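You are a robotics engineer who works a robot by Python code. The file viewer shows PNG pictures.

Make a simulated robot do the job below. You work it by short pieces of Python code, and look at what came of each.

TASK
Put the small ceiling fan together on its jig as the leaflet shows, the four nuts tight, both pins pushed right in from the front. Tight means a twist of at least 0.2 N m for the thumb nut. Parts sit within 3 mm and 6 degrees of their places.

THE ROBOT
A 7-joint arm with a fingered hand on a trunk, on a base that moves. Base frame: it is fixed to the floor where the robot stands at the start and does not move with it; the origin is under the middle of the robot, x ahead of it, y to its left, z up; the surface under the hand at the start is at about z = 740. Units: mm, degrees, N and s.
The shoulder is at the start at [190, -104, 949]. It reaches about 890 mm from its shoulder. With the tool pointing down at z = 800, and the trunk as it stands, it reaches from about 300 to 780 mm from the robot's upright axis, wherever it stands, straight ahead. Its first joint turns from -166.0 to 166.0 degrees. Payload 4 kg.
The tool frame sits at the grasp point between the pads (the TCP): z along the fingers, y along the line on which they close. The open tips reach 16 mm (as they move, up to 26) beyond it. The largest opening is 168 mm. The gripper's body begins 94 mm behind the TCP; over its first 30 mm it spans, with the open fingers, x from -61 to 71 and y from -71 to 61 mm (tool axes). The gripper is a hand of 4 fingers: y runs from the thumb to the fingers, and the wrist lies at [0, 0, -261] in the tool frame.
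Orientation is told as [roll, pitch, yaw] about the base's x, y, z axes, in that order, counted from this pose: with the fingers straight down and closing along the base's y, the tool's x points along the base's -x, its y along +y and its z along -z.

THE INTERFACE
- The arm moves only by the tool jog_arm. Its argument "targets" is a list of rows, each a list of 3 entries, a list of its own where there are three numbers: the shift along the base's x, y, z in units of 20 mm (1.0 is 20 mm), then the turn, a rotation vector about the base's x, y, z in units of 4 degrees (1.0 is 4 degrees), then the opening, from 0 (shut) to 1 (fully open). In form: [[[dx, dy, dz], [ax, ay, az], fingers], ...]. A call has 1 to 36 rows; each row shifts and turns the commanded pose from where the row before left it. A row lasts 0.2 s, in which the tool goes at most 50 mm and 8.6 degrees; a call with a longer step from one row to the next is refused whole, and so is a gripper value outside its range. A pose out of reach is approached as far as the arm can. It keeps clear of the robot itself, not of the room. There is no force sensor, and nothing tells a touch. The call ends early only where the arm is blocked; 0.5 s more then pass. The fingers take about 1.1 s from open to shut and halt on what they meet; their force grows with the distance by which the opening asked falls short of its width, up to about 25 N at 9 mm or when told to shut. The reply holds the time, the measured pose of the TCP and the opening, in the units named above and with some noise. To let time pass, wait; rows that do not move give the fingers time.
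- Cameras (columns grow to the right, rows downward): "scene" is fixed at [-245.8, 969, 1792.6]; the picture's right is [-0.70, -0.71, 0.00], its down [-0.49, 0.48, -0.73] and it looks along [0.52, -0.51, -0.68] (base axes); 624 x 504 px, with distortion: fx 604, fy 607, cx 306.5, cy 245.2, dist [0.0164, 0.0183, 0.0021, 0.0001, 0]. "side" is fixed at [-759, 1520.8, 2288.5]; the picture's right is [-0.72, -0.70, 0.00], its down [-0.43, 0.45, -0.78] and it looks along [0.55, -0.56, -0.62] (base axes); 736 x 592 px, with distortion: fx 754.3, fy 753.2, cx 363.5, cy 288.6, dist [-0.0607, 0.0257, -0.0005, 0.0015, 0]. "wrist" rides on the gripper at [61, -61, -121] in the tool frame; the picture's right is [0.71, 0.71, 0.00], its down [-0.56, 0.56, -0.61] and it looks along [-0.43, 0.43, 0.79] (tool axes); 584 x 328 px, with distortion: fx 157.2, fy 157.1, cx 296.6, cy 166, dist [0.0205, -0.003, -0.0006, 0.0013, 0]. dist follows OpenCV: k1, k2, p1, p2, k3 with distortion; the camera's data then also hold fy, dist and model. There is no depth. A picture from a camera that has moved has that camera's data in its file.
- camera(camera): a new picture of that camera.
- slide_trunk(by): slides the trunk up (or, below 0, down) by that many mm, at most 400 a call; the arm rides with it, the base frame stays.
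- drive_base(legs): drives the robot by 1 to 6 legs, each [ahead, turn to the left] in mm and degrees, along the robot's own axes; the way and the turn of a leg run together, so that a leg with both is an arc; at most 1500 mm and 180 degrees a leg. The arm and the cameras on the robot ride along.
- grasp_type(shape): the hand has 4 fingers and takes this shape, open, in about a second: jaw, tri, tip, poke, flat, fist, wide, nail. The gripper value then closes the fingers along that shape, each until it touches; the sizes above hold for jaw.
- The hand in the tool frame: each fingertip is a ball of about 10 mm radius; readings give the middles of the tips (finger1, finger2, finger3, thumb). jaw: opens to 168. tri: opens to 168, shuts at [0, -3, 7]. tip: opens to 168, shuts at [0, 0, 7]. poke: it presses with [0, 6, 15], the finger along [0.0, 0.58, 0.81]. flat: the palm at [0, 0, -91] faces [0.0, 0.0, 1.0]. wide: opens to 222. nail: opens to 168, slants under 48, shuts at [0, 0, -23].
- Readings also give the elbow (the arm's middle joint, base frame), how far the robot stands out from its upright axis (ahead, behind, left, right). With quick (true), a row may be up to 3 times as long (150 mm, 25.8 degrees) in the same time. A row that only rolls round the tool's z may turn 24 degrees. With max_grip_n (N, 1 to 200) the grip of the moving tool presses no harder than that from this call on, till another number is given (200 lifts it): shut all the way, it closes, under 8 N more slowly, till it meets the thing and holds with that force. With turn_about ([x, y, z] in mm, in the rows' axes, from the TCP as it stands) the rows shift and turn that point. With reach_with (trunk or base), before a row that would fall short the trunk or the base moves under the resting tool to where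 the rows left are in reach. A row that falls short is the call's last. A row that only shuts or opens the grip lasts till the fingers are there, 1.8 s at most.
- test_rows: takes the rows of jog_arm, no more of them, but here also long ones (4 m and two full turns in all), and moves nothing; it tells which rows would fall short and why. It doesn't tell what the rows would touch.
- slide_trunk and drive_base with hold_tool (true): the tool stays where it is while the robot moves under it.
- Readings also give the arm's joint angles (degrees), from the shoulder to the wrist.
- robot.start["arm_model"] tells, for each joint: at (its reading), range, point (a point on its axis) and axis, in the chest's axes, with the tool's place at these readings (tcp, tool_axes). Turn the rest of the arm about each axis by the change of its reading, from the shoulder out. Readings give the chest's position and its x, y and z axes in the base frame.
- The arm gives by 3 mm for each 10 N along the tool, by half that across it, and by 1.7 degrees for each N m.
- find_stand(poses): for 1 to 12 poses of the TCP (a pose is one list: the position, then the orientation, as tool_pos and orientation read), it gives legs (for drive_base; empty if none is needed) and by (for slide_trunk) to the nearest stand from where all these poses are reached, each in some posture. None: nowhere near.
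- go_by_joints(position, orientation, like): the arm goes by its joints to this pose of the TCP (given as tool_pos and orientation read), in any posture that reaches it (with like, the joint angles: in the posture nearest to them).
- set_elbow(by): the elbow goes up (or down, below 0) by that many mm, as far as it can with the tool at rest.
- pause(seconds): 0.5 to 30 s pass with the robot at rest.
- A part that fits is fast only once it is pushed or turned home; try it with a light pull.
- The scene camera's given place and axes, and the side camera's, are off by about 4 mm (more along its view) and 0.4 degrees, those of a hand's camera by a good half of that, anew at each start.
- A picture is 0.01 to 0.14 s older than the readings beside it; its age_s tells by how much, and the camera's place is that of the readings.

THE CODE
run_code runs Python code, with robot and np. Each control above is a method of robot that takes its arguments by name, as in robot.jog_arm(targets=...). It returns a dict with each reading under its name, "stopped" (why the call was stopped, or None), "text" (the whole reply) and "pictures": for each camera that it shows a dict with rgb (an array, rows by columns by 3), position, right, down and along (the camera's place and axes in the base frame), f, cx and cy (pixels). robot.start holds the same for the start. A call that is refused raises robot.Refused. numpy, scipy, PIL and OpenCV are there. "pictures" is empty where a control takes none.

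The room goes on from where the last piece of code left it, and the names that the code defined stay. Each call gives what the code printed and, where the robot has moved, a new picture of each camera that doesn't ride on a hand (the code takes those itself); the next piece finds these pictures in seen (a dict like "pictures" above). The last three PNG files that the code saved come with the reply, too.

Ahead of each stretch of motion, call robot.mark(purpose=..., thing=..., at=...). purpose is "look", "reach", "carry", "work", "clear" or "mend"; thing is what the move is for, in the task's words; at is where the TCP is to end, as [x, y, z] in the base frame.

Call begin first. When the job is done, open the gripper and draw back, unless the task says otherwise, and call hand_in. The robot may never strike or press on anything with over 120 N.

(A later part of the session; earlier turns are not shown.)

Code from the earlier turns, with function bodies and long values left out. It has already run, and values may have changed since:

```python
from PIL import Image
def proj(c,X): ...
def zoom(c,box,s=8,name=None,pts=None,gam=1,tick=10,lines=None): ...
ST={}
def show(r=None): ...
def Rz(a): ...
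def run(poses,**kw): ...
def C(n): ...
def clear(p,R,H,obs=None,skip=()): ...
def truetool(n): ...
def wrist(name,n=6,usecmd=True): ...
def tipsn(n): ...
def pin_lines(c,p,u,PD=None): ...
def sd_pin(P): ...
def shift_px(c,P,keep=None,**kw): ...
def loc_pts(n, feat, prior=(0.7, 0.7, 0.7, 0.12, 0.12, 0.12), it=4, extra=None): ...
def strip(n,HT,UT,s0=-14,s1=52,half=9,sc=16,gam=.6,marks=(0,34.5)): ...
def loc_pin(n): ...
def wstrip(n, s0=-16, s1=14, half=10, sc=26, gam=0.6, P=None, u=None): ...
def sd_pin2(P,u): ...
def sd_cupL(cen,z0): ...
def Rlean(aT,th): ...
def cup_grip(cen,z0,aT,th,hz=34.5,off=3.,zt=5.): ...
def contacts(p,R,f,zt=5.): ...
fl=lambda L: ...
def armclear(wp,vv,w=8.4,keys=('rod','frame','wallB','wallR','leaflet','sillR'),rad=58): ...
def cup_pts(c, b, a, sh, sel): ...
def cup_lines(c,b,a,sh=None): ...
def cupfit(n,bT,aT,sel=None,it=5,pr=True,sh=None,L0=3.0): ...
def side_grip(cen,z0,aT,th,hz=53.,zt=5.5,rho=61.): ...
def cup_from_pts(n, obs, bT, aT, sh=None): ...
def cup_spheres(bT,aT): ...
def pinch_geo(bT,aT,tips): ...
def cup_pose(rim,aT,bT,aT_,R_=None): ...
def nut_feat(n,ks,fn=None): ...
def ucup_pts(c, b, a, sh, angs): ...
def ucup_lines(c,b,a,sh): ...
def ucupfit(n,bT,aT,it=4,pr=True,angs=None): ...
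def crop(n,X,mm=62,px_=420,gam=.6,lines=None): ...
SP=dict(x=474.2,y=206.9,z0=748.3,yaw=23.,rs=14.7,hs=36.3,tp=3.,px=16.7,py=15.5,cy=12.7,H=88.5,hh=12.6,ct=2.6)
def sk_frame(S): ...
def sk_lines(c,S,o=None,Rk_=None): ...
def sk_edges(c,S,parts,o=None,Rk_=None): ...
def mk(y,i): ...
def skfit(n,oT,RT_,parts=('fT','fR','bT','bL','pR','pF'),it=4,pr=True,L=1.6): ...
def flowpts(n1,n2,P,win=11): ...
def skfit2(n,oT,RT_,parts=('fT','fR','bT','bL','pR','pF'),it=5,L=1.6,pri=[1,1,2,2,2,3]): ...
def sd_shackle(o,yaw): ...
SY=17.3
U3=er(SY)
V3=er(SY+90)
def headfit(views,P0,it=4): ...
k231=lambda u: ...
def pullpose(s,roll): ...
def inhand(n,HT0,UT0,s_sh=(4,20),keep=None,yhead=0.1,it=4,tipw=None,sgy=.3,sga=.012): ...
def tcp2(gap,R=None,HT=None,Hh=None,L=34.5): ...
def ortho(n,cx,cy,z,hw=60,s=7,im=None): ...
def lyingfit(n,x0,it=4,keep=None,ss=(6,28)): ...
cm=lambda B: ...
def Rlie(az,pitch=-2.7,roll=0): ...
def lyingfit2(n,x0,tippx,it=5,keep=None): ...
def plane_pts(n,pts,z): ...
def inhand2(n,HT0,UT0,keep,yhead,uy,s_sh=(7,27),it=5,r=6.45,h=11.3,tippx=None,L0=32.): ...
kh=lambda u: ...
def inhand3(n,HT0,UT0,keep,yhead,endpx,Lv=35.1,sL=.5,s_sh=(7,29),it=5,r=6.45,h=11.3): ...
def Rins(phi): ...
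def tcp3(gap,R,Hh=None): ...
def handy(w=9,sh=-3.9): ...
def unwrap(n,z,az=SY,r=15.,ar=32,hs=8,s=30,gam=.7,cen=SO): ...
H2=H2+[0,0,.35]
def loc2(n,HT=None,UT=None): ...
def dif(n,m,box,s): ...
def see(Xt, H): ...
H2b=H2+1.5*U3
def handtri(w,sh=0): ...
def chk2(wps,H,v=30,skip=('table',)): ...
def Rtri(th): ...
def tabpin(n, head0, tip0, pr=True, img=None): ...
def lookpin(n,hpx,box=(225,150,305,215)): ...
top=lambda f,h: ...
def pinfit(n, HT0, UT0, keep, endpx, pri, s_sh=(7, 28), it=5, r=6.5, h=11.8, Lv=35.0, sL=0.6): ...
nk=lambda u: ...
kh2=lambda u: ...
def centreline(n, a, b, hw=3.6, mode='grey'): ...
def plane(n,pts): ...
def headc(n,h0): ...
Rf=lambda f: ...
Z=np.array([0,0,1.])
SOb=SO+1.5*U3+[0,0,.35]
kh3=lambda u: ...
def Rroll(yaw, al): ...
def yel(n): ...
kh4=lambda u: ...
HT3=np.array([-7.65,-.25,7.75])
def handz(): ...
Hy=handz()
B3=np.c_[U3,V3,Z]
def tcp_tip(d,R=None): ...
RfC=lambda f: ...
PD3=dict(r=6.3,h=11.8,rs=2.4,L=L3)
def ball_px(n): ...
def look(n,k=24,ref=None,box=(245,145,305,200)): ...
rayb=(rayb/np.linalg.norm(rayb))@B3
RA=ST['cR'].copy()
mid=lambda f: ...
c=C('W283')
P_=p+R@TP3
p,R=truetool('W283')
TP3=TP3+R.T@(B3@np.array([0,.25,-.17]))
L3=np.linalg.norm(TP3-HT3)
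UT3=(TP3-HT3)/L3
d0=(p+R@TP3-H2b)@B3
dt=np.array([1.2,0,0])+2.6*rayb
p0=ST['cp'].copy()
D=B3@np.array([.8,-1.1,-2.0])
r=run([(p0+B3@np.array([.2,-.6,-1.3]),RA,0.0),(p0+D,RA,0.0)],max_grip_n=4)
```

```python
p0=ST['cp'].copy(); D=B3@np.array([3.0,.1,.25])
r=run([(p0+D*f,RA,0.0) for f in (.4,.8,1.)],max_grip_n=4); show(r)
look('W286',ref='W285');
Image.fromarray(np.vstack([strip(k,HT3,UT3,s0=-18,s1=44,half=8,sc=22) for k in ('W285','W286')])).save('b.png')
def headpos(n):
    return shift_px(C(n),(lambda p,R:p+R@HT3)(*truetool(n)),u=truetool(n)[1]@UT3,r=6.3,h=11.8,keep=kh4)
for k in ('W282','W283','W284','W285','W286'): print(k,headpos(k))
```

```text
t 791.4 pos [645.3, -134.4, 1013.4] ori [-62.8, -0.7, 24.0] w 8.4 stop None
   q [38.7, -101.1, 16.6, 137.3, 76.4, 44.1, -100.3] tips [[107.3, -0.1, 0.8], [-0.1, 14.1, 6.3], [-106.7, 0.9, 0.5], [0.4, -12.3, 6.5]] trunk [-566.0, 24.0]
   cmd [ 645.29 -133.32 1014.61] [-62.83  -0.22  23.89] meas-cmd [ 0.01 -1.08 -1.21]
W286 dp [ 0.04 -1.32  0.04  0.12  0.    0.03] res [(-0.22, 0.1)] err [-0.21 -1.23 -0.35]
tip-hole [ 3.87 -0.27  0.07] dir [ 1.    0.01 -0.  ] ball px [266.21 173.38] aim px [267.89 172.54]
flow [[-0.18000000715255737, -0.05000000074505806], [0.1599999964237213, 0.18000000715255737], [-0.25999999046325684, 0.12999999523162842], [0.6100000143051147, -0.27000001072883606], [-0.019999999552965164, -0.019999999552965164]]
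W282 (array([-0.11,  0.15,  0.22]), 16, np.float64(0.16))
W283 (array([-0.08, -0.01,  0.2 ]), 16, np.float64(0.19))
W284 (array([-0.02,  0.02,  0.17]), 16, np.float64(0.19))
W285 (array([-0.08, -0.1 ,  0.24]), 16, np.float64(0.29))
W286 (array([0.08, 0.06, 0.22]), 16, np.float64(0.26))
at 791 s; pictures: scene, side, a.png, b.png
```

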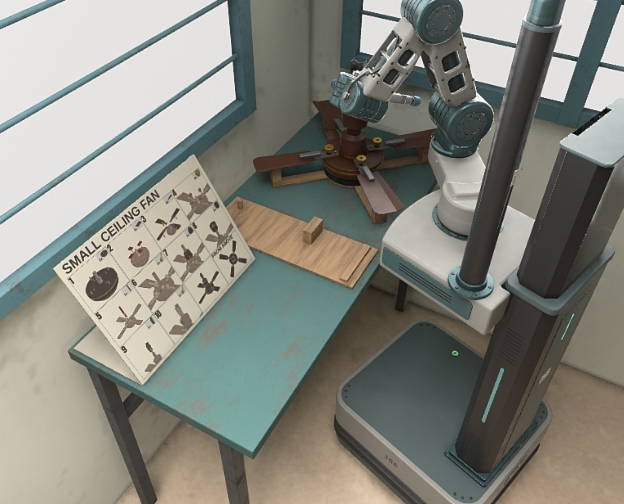

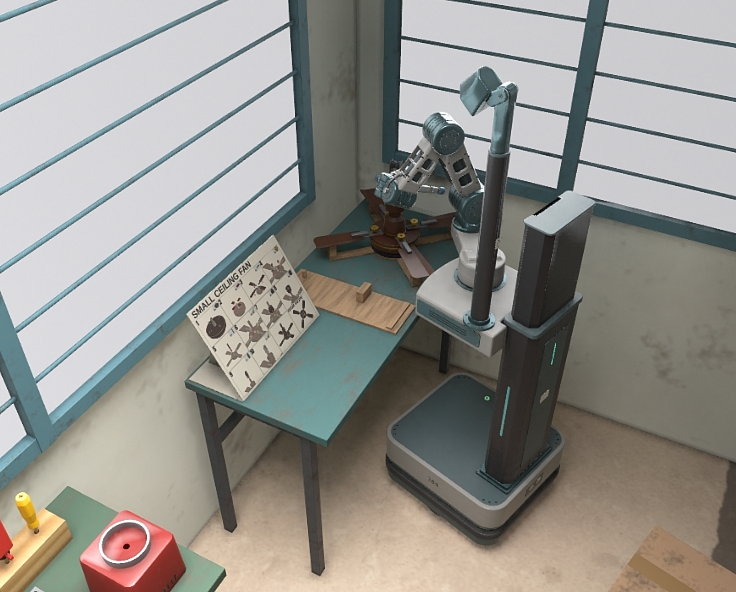

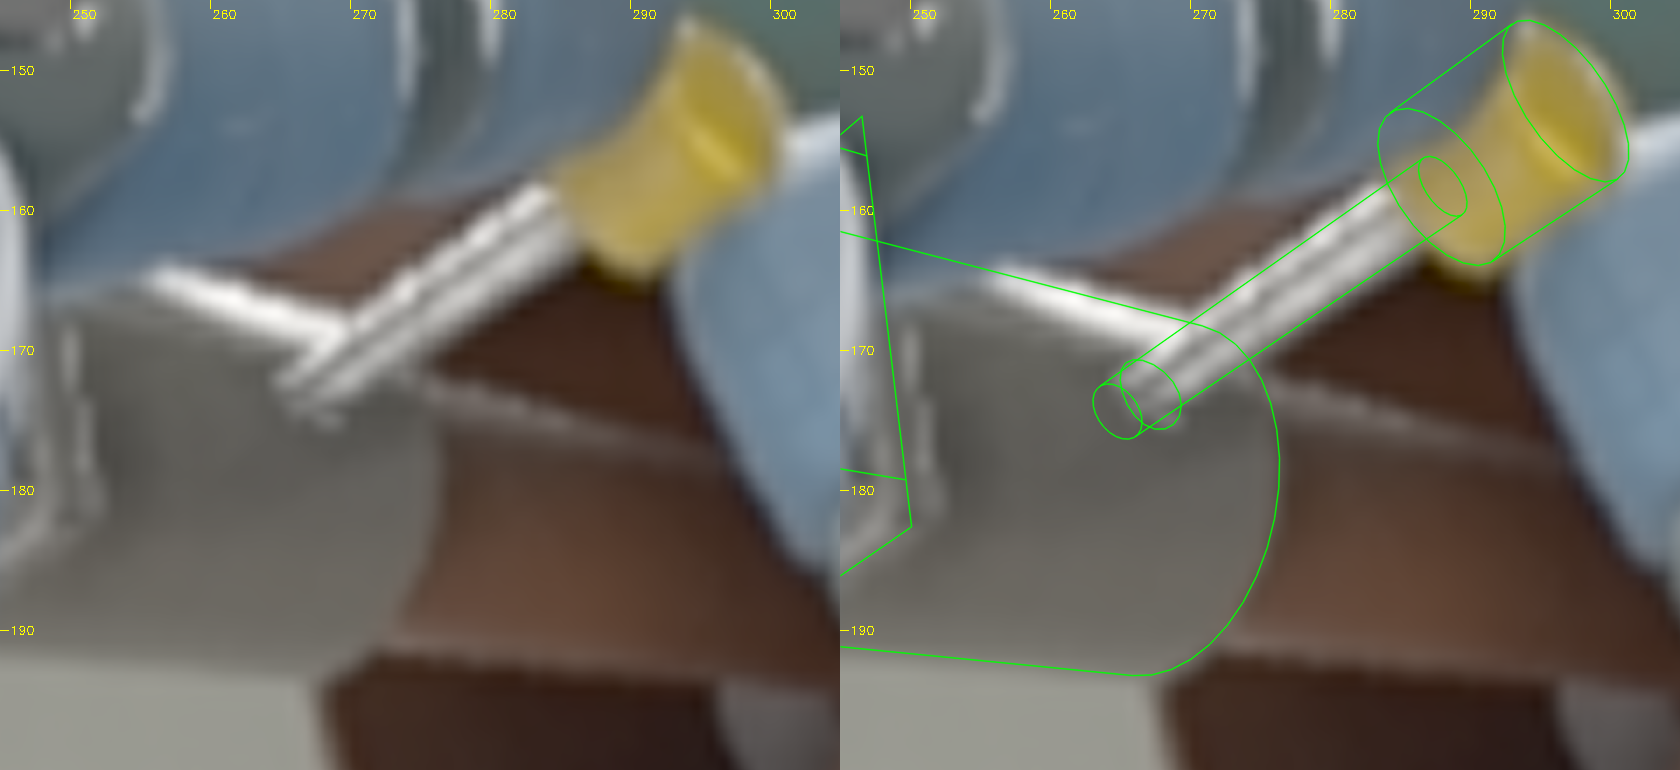

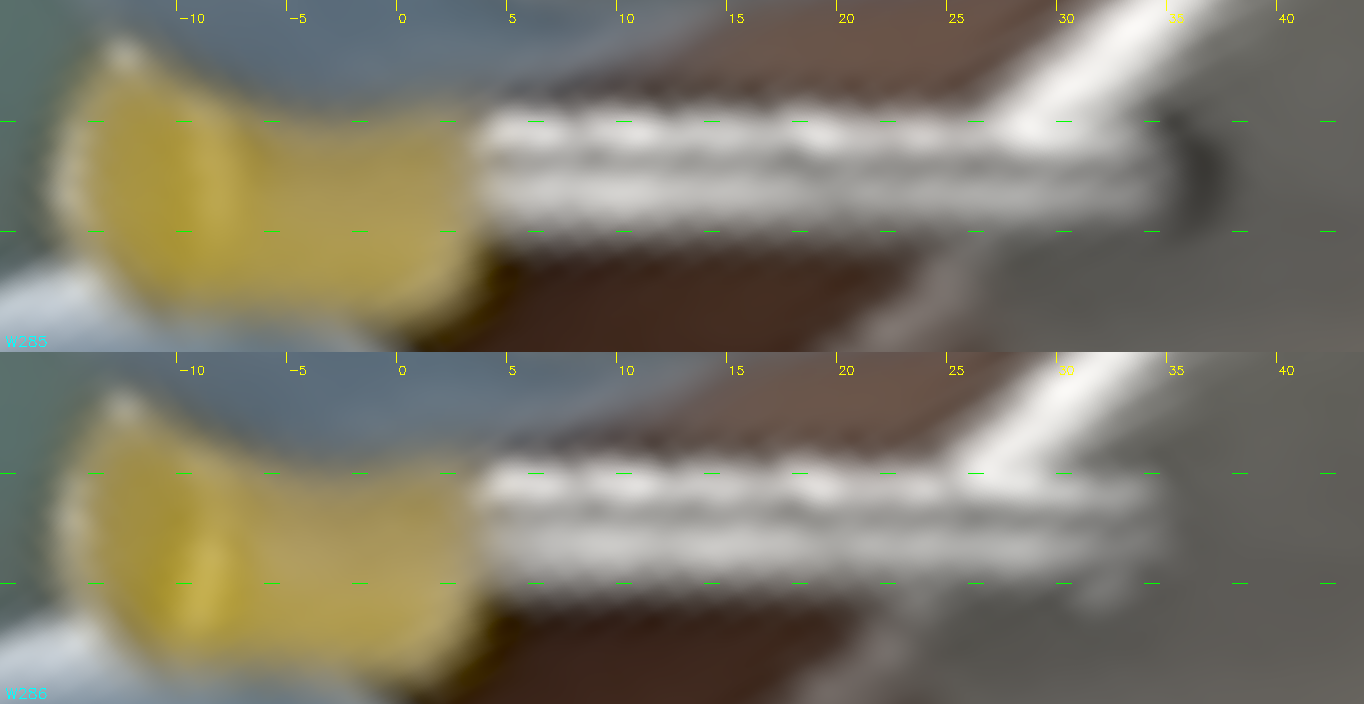

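```python
p0=ST['cp'].copy(); D=B3@np.array([2.8,.1,-.1])
r=run([(p0+D*f,RA,0.0) for f in (.4,.8,1.)],max_grip_n=4); show(r)
look('W287');
Image.fromarray(np.vstack([strip(k,HT3,UT3,s0=-18,s1=44,half=8,sc=22) for k in ('W286','W287')])).save('b.png')
for k in ('W286','W287'): print(k,headpos(k))
```

```text
t 792.3 pos [646.4, -132.9, 1013.7] ori [-62.8, -0.6, 24.0] w 8.4 stop None
   q [38.5, -100.6, 16.9, 136.9, 76.5, 43.8, -100.6] tips [[107.3, -0.1, 0.8], [-0.1, 14.1, 6.3], [-106.7, 0.9, 0.5], [0.4, -12.3, 6.5]] trunk [-566.0, 24.0]
   cmd [ 647.94 -132.39 1014.51] [-62.83  -0.22  23.89] meas-cmd [-1.54 -0.51 -0.81]
W287 dp [ 0.02 -1.33  0.05  0.12  0.    0.03] res [(-0.21, 0.16)] err [-0.44 -1.61 -0.42]
tip-hole [ 6.34 -0.45 -0.11] dir [ 1.    0.01 -0.  ] ball px [266.21 173.38] aim px [269.29 171.65]
W286 (array([0.08, 0.06, 0.22]), 16, np.float64(0.26))
W287 (array([0.1 , 0.05, 0.25]), 16, np.float64(0.27))
at 792 s; pictures: scene, side, a.png, b.png
```

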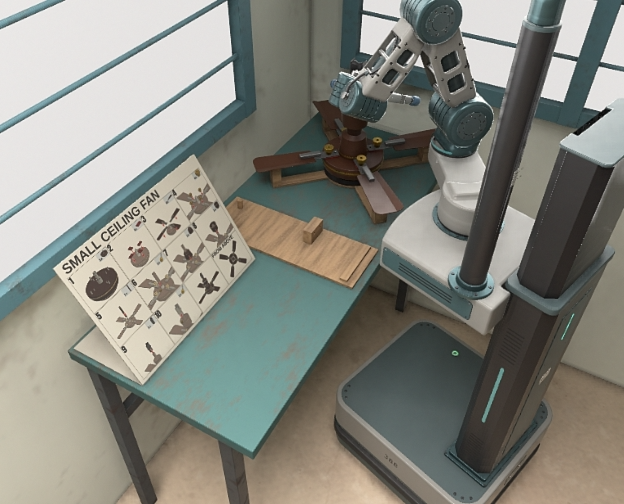

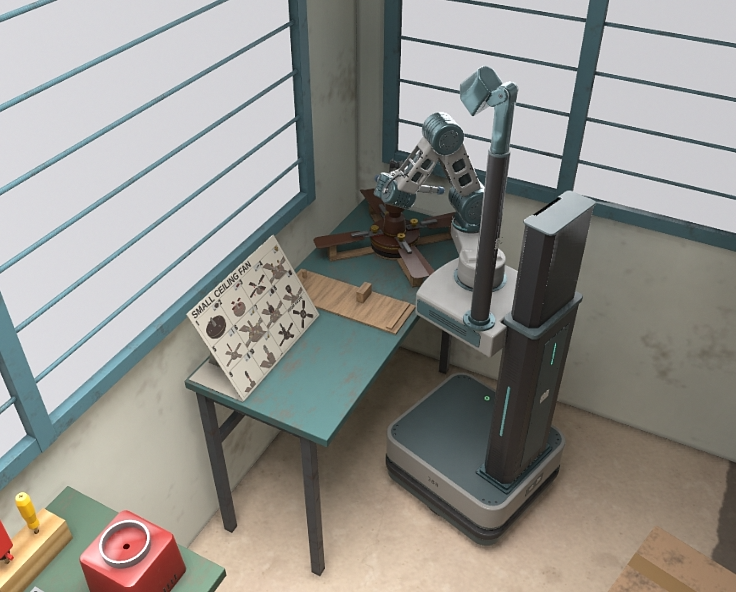

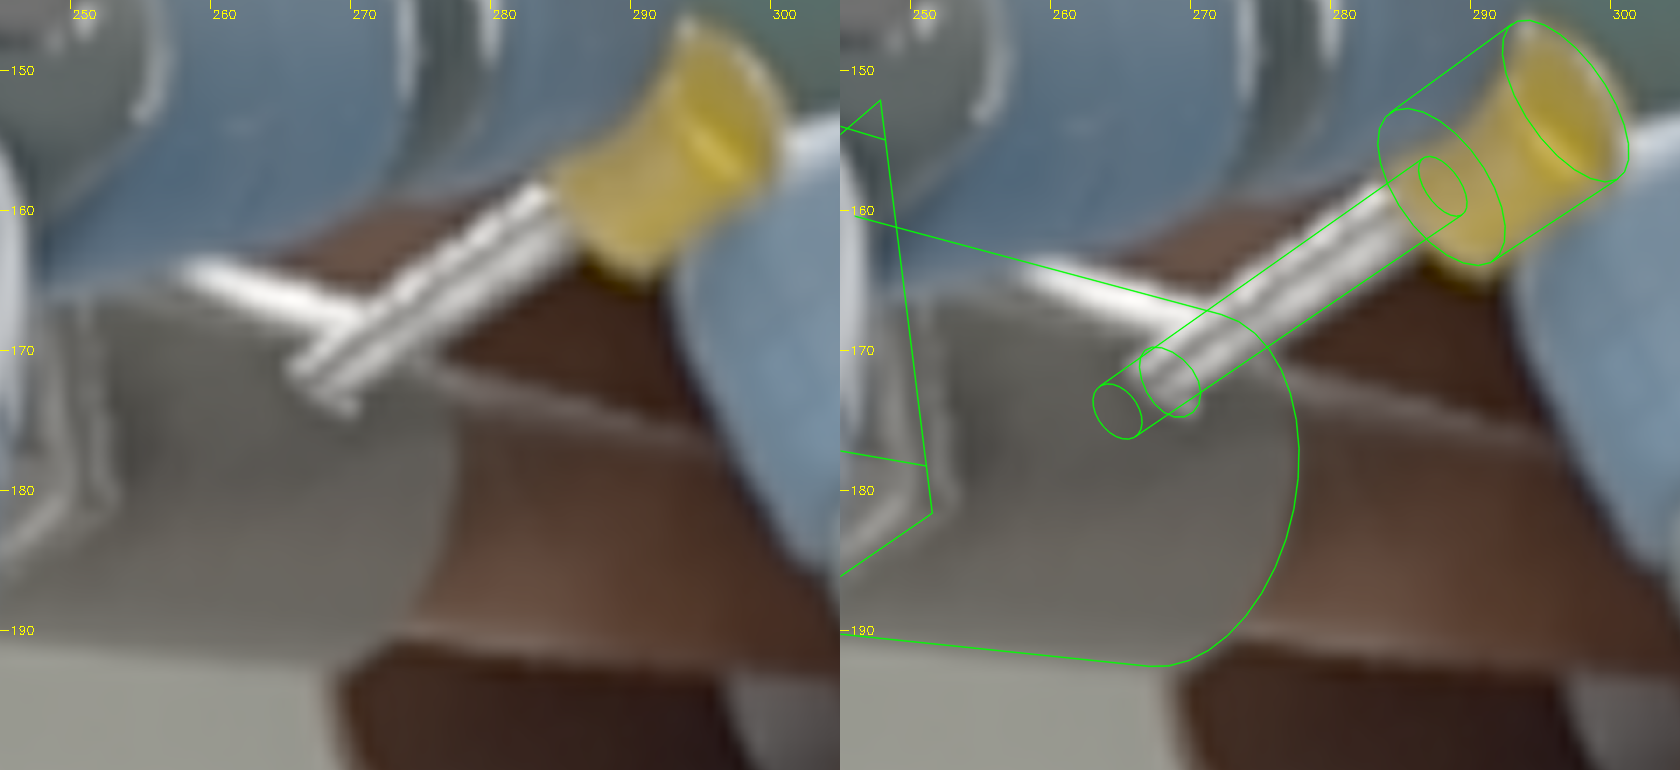

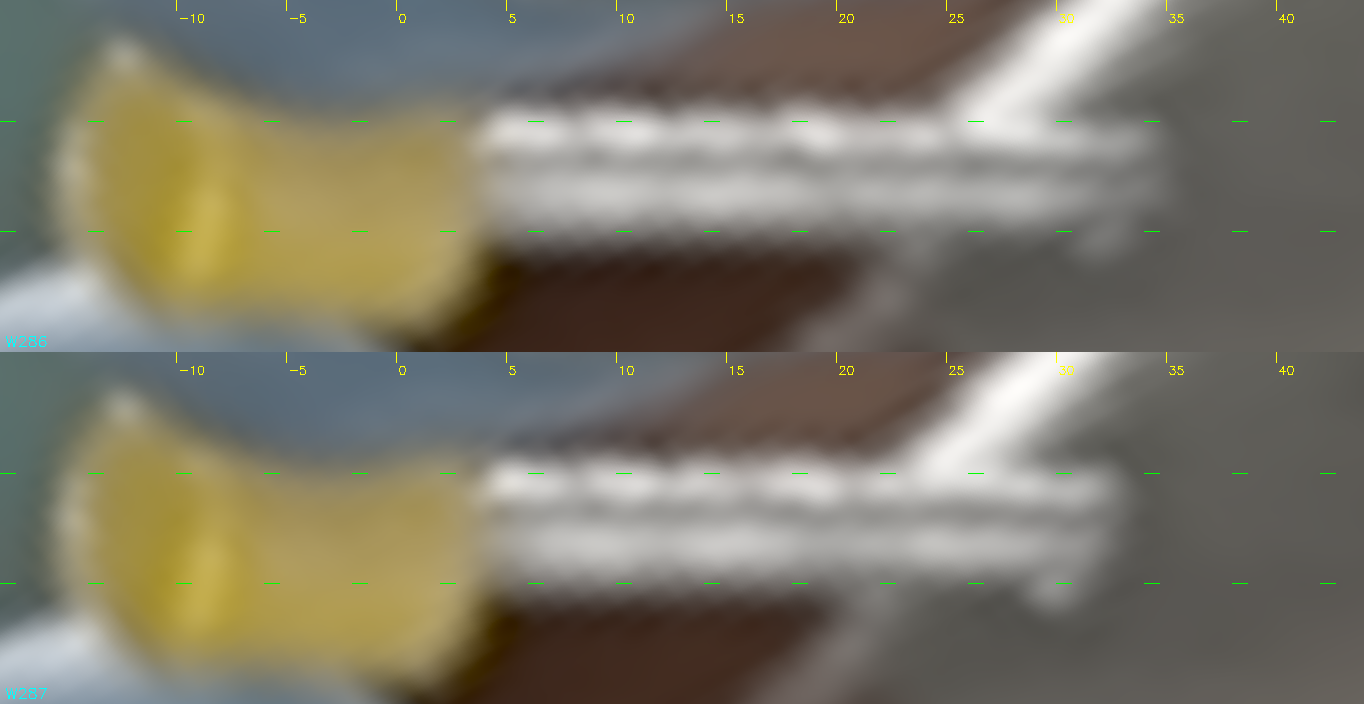

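```python
p0=ST['cp'].copy(); D=B3@np.array([13.,.45,.05])
r=run([(p0+D*f,RA,0.0) for f in (.1,.24,.42,.6,.78,.92,1.)],max_grip_n=4); show(r)
look('W288',box=(255,140,315,195));
Image.fromarray(np.vstack([strip(k,HT3,UT3,s0=-18,s1=44,half=8,sc=22) for k in ('W287','W288')])).save('b.png')
for k in ('W287','W288'): print(k,headpos(k))
```

```text
t 794.0 pos [657.5, -128.5, 1012.6] ori [-62.8, -0.6, 24.0] w 8.4 stop None
   q [37.2, -97.7, 18.1, 134.7, 76.9, 42.6, -102.3] tips [[107.3, -0.1, 0.8], [-0.1, 14.1, 6.3], [-106.7, 0.9, 0.5], [0.4, -12.3, 6.5]] trunk [-566.0, 24.0]
   cmd [ 660.22 -128.1  1014.56] [-62.83  -0.22  23.89] meas-cmd [-2.72 -0.4  -1.96]
W288 dp [ 0.11 -0.97  0.1   0.11  0.02  0.02] res [(-0.17, 0.16)] err [-0.85 -1.03 -1.  ]
tip-hole [19.12  0.69 -0.64] dir [ 1.    0.01 -0.  ] ball px [266.21 173.38] aim px [276.82 165.1 ]
W287 (array([0.1 , 0.05, 0.25]), 16, np.float64(0.27))
W288 (array([0.1 , 0.05, 0.25]), 16, np.float64(0.25))
at 794 s; pictures: scene, side, a.png, b.png
```

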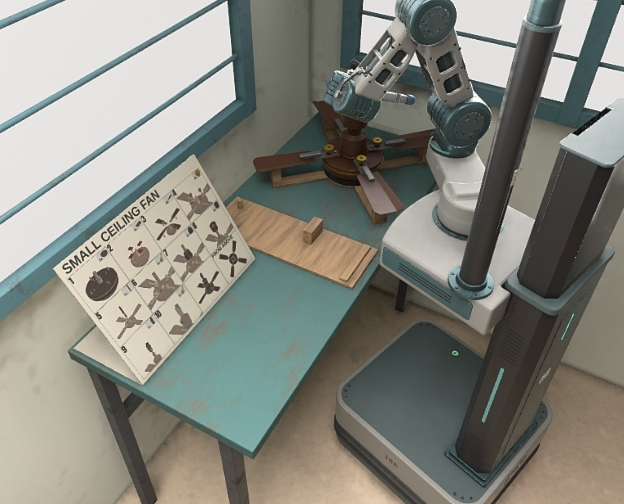

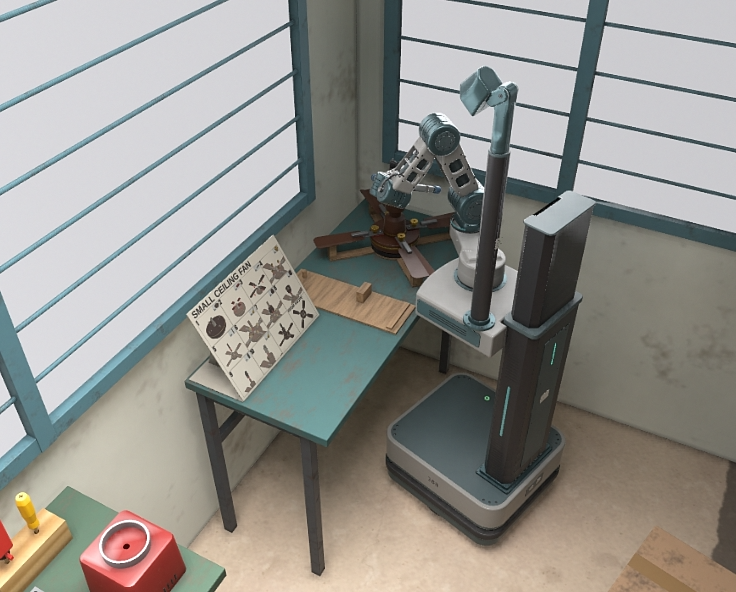

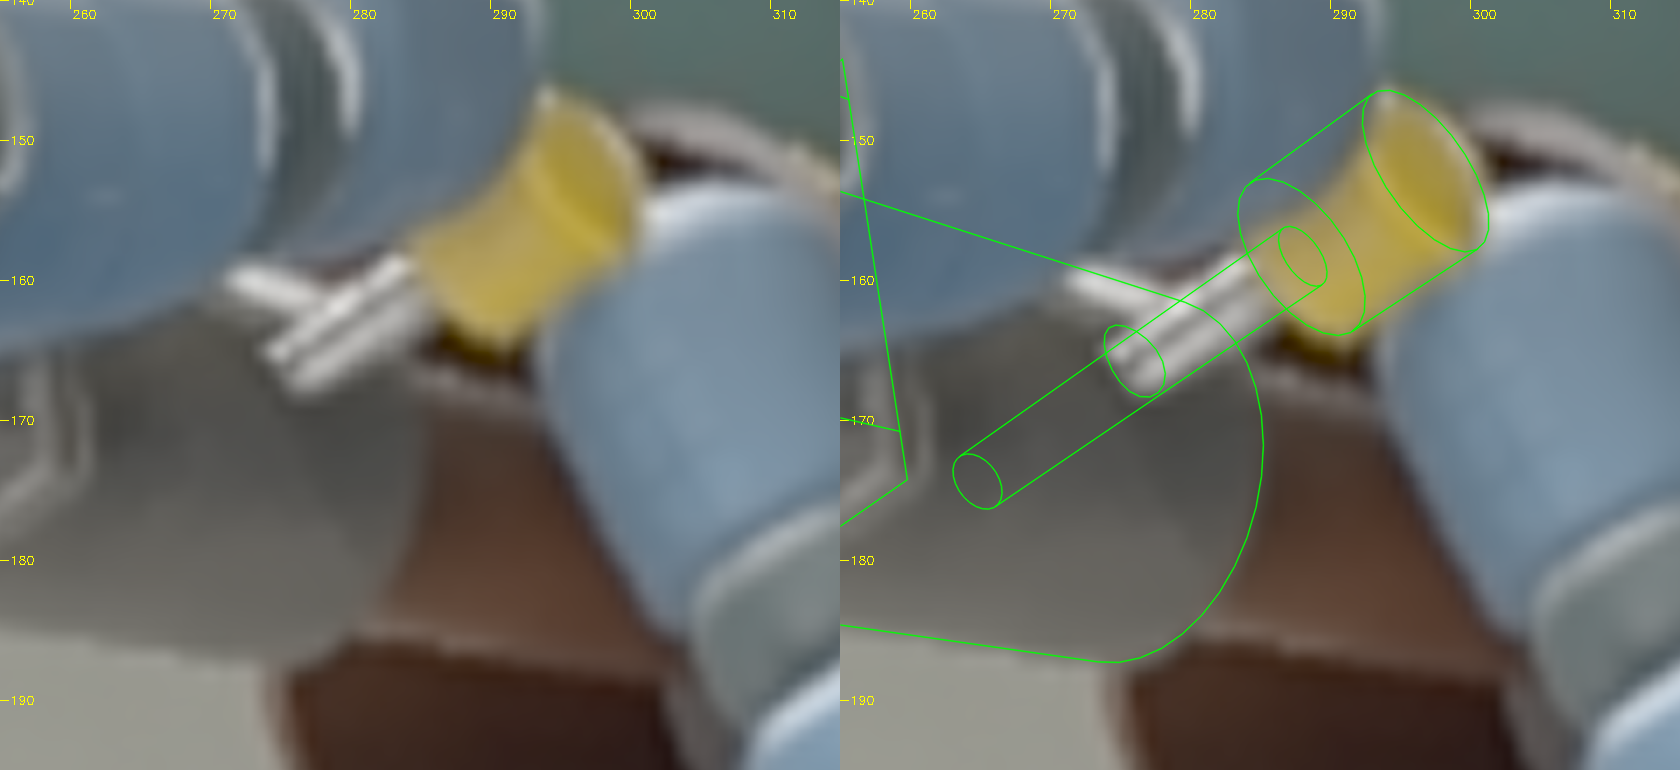

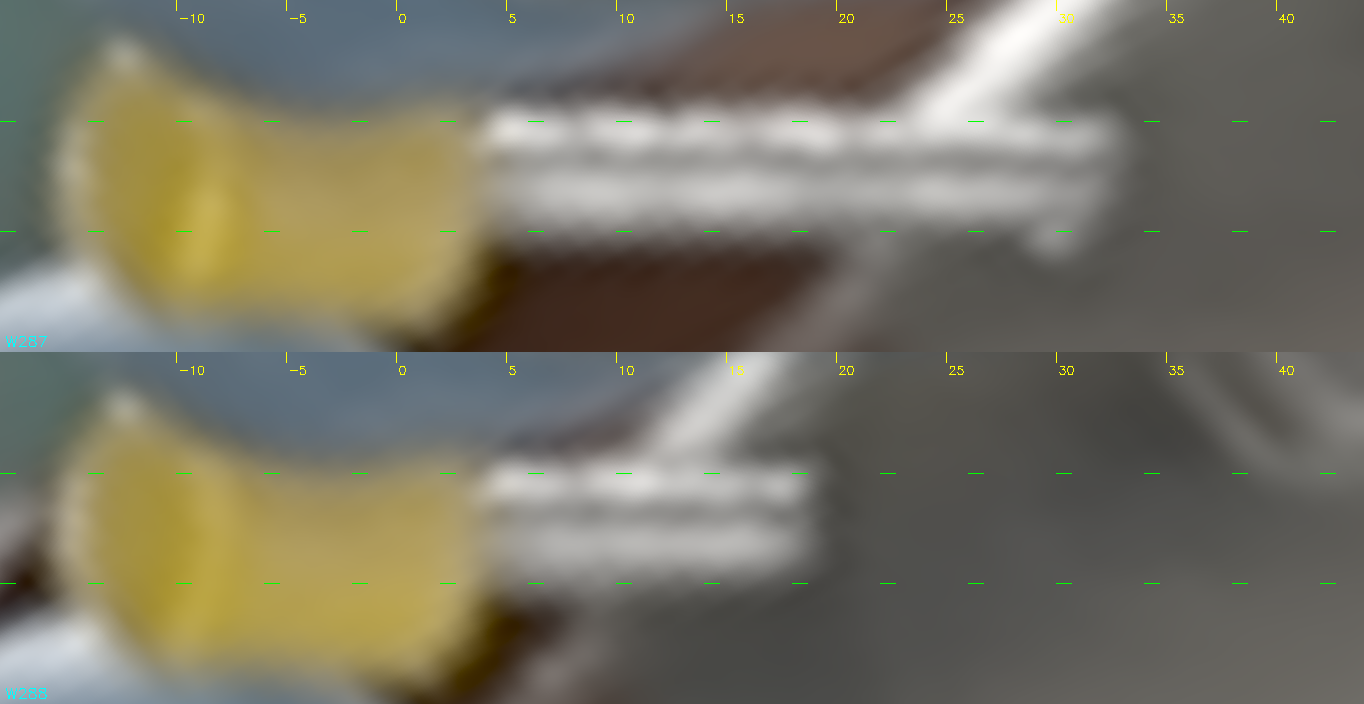

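```python
p0=ST['cp'].copy(); lat=B3@np.array([0,-.5,.6])
r=run([(p0+s*U3+lat*min(1,s/2.5),RA,0.0) for s in (1.3,2.8,4.3,5.6,6.5)],max_grip_n=4); show(r)
look('W289',box=(255,140,315,195));
for k in ('W288','W289'): print(k,headpos(k))
p,R=truetool('W289'); print(fl(clear(p,R,Hy,skip=('table',))[:3]))
```

```text
t 795.2 pos [665.7, -126.3, 1015.0] ori [-62.8, -0.6, 24.0] w 8.4 stop None
   q [36.6, -95.8, 18.9, 133.2, 77.2, 41.6, -103.6] tips [[107.3, -0.1, 0.8], [-0.1, 14.1, 6.3], [-106.7, 0.9, 0.5], [0.4, -12.3, 6.5]] trunk [-566.0, 24.0]
   cmd [ 666.57 -126.64 1015.16] [-62.83  -0.22  23.89] meas-cmd [-0.87  0.34 -0.16]
W289 dp [ 0.56 -0.83  0.15  0.11  0.08 -0.  ] res [(-0.21, 0.16)] err [ 0.46 -0.63 -0.14]
tip-hole [26.99  0.21  0.81] dir [ 1.    0.01 -0.  ] ball px [266.2  173.38] aim px [283.22 162.22]
W288 (array([0.1 , 0.05, 0.25]), 16, np.float64(0.25))
W289 (array([0.13, 0.12, 0.18]), 16, np.float64(0.14))
[(2.1, 'shackle'), (8.6, 'rod'), (21.4, 'cupU')]
at 795 s; pictures: scene, side, a.png
```

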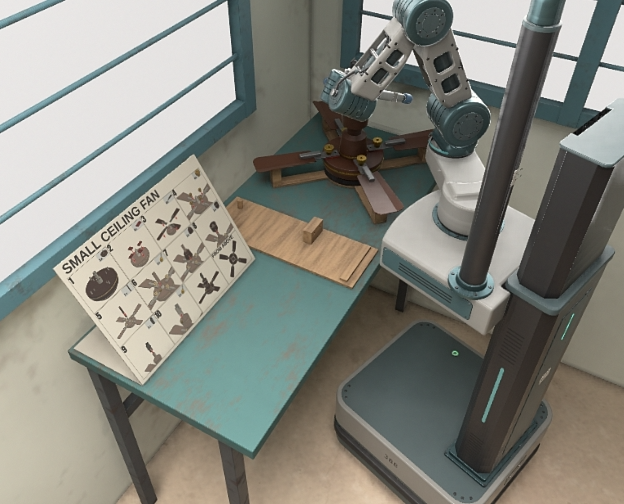

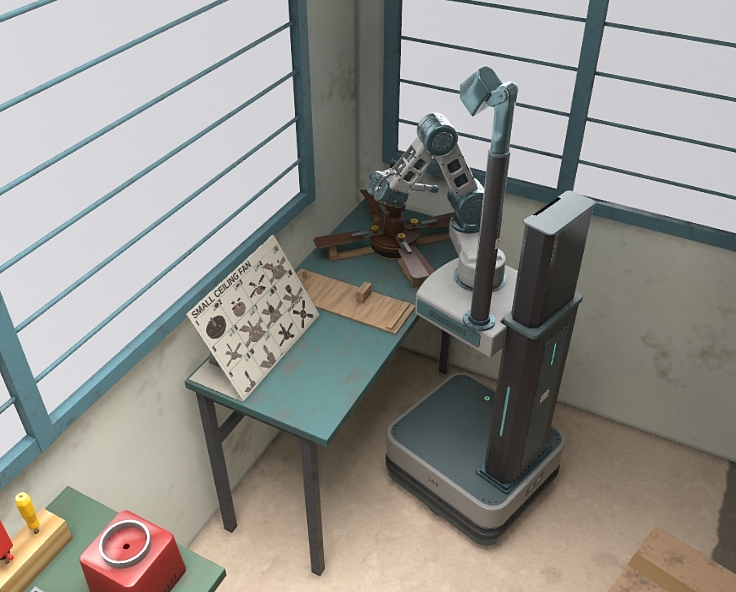

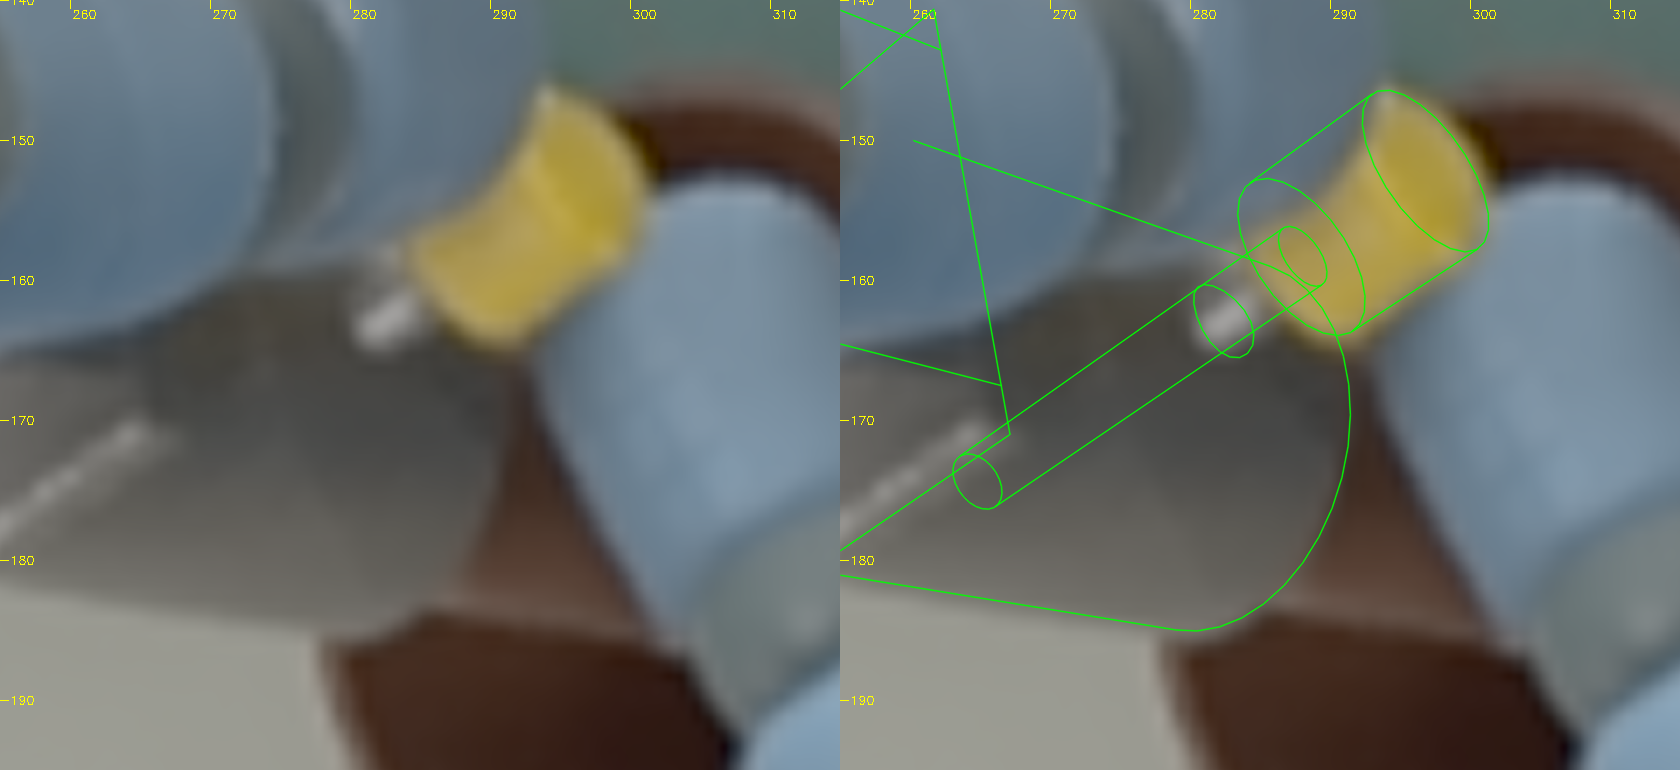

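```python
def sd_shk(X):
    Y=(X-SOb)@Rz(SY); r_=np.hypot(Y[:,0],Y[:,1])
    def box(c,h): q=np.abs(Y-c)-h; return np.linalg.norm(np.maximum(q,0),axis=1)+np.minimum(q.max(1),0)
    q=np.c_[r_-15,np.abs(Y[:,2]-17.75)-17.75]; d1=np.linalg.norm(np.maximum(q,0),axis=1)+np.minimum(q.max(1),0)
    return np.c_[d1,box([0,0,37],[17.5,16,1.5]),np.minimum(box([16.2,0,64],[1.3,12.7,25.5]),box([-16.2,0,64],[1.3,12.7,25.5]))]
p,R=truetool('W289')
for s in (0,2,4,6,8):
    X=p+s*U3+Hy[:,:3]@R.T; d=sd_shk(X)-Hy[:,3:4]; print(27+s,d.min(0).round(1),[Hy[i,:3].round(0).tolist() for i in d.argmin(0)])
```

```text
27 [6.  3.6 3.8] [[0.0, -18.0, 1.0], [0.0, -18.0, 1.0], [0.0, -22.0, -4.0]]
29 [4.  1.6 1.8] [[0.0, -18.0, 1.0], [0.0, -18.0, 1.0], [0.0, -22.0, -4.0]]
31 [ 2.1 -0.3 -0.2] [[0.0, -18.0, 1.0], [0.0, -18.0, 1.0], [0.0, -22.0, -4.0]]
33 [ 0.1 -2.2 -2.2] [[0.0, -18.0, 1.0], [0.0, -22.0, -4.0], [0.0, -22.0, -4.0]]
35 [-1.9 -4.2 -4.2] [[0.0, -18.0, 1.0], [0.0, -22.0, -4.0], [0.0, -22.0, -4.0]]
at 795 s; pictures: none, as the robot has not moved
```

```python
p0=ST['cp'].copy(); lat=B3@np.array([0,-.1,-.5]); pe=p0+2.5*U3+lat; g22=22/168
ps=[(p0+1.3*U3+lat*.7,RA,0.0),(pe,RA,0.0),(pe,RA,0.0),(pe,RA,g22)]+[(pe-s*U3,RA,g22) for s in (2.5,8,14,17.5)]+[(pe-17.5*U3,RA,0.0)]
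r=run(ps,max_grip_n=4); show(r)
wrist('W290',24); n='W290'; loc_pts(n,nut_feat(n,['FR'])); c=C(n); p,R=truetool(n); tp=tipsn(n); print(((tp-H2b)@B3).round(1))
Pq=H2b-6.3*U3
Image.fromarray(np.hstack([zoom(c,(250,135,320,200),12,gam=.6),zoom(c,(250,135,320,200),12,gam=.6,lines=pin_lines(c,Pq,U3,PD3)+sk_lines(c,SP,SOb,Rz(SY)))])).save('a.png')
```

```text
t 799.1 pos [651.6, -130.6, 1014.0] ori [-62.8, -0.6, 24.0] w 0.0 stop None
   q [37.5, -99.0, 17.0, 136.5, 76.5, 43.2, -101.1] tips [[120.9, 0.3, -10.8], [0.7, 9.2, 7.0], [-119.9, 0.0, -9.9], [0.3, -6.7, 7.3]] trunk [-566.0, 24.0]
   cmd [ 652.28 -131.2  1014.66] [-62.83  -0.22  23.89] meas-cmd [-0.68  0.6  -0.66]
W290 dp [ 0.19 -1.15  0.09  0.12  0.03  0.02] res [(-0.22, 0.14)] err [-0.1  -1.15 -0.23]
[[-154.2    1.2    7. ]
 [ -33.3    3.4   -7.9]
 [  85.    28.2    9.1]
 [ -32.2   -4.     6.1]]
at 799 s; pictures: scene, side, a.png
```

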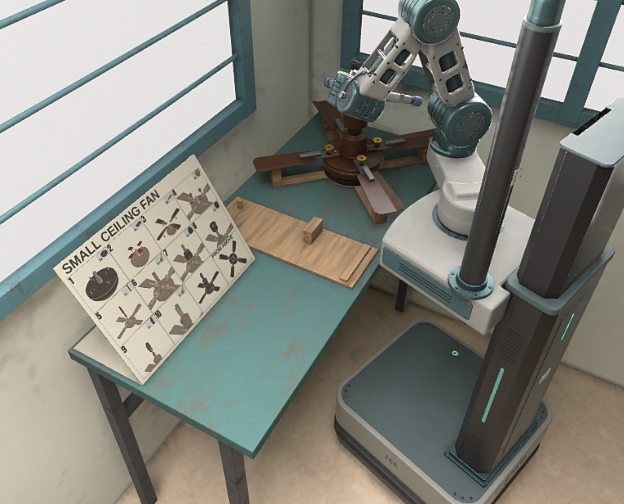

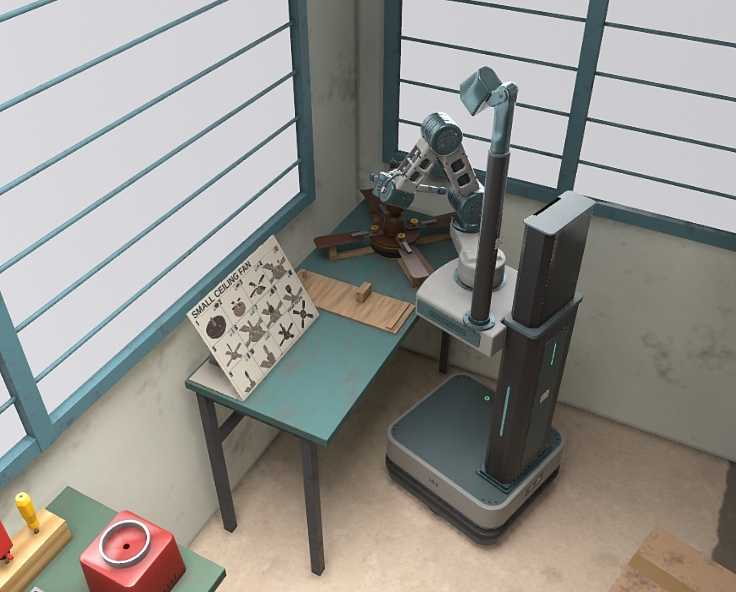

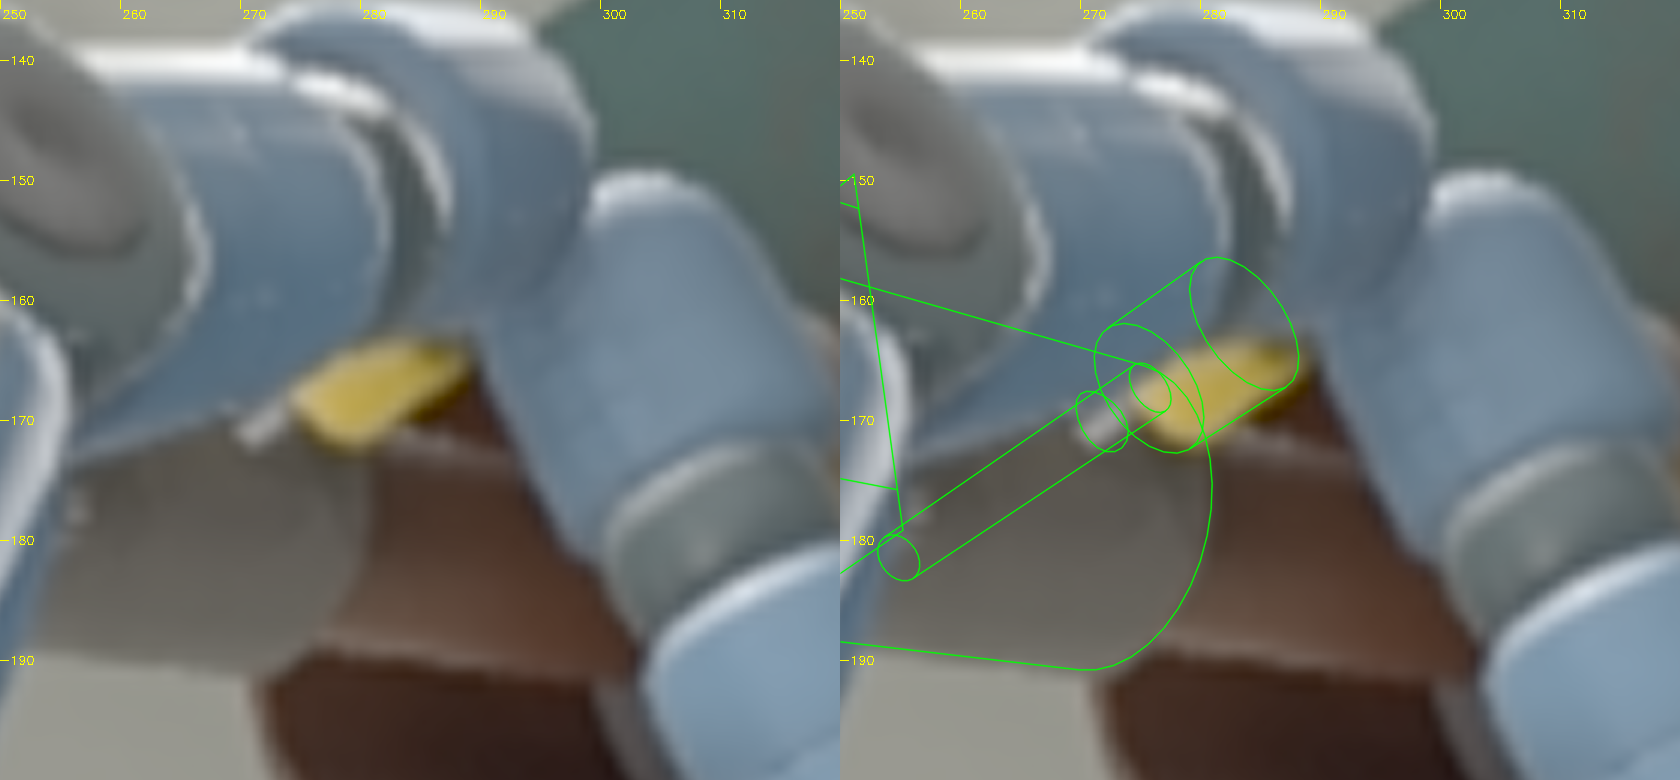

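```python
p0=ST['cp'].copy(); lat=B3@np.array([0,.2,.7])
robot.mark(purpose='work',thing='second pin',at=[float(x) for x in (p0+13.5*U3).round(1)])
r=run([(p0+s*U3+lat*min(1,s/4),RA,0.0) for s in (2,4.5,7,9.3,11.2,12.5,13.3)],max_grip_n=4); show(r)
wrist('W291',24); n='W291'; loc_pts(n,nut_feat(n,['FR'])); c=C(n); p,R=truetool(n); tp=tipsn(n); print(((tp-H2b)@B3).round(1))
Image.fromarray(np.hstack([zoom(c,(250,135,320,200),12,gam=.6),zoom(c,(250,135,320,200),12,gam=.6,lines=pin_lines(c,H2b,U3,PD3)[:2]+sk_lines(c,SP,SOb,Rz(SY)))])).save('a.png')
```

```text
t 801.1 pos [664.1, -125.1, 1013.9] ori [-62.8, -0.6, 24.0] w 0.0 stop None
   q [36.2, -95.7, 18.4, 133.9, 77.1, 41.8, -103.3] tips [[106.3, 0.7, -0.6], [0.7, 9.2, 7.0], [-105.3, 0.6, 0.7], [0.3, -6.7, 7.3]] trunk [-566.0, 24.0]
   cmd [ 664.92 -127.05 1015.36] [-62.83  -0.22  23.89] meas-cmd [-0.82  1.95 -1.46]
W291 dp [ 0.59 -1.01  0.19  0.13  0.09  0.  ] res [(-0.19, 0.16)] err [ 0.52 -0.38 -0.31]
[[-124.5   -5.2    2.7]
 [ -19.2    4.2   -7.3]
 [  85.8   18.2    4.3]
 [ -18.1   -3.2    6.7]]
at 801 s; pictures: scene, side, a.png
```

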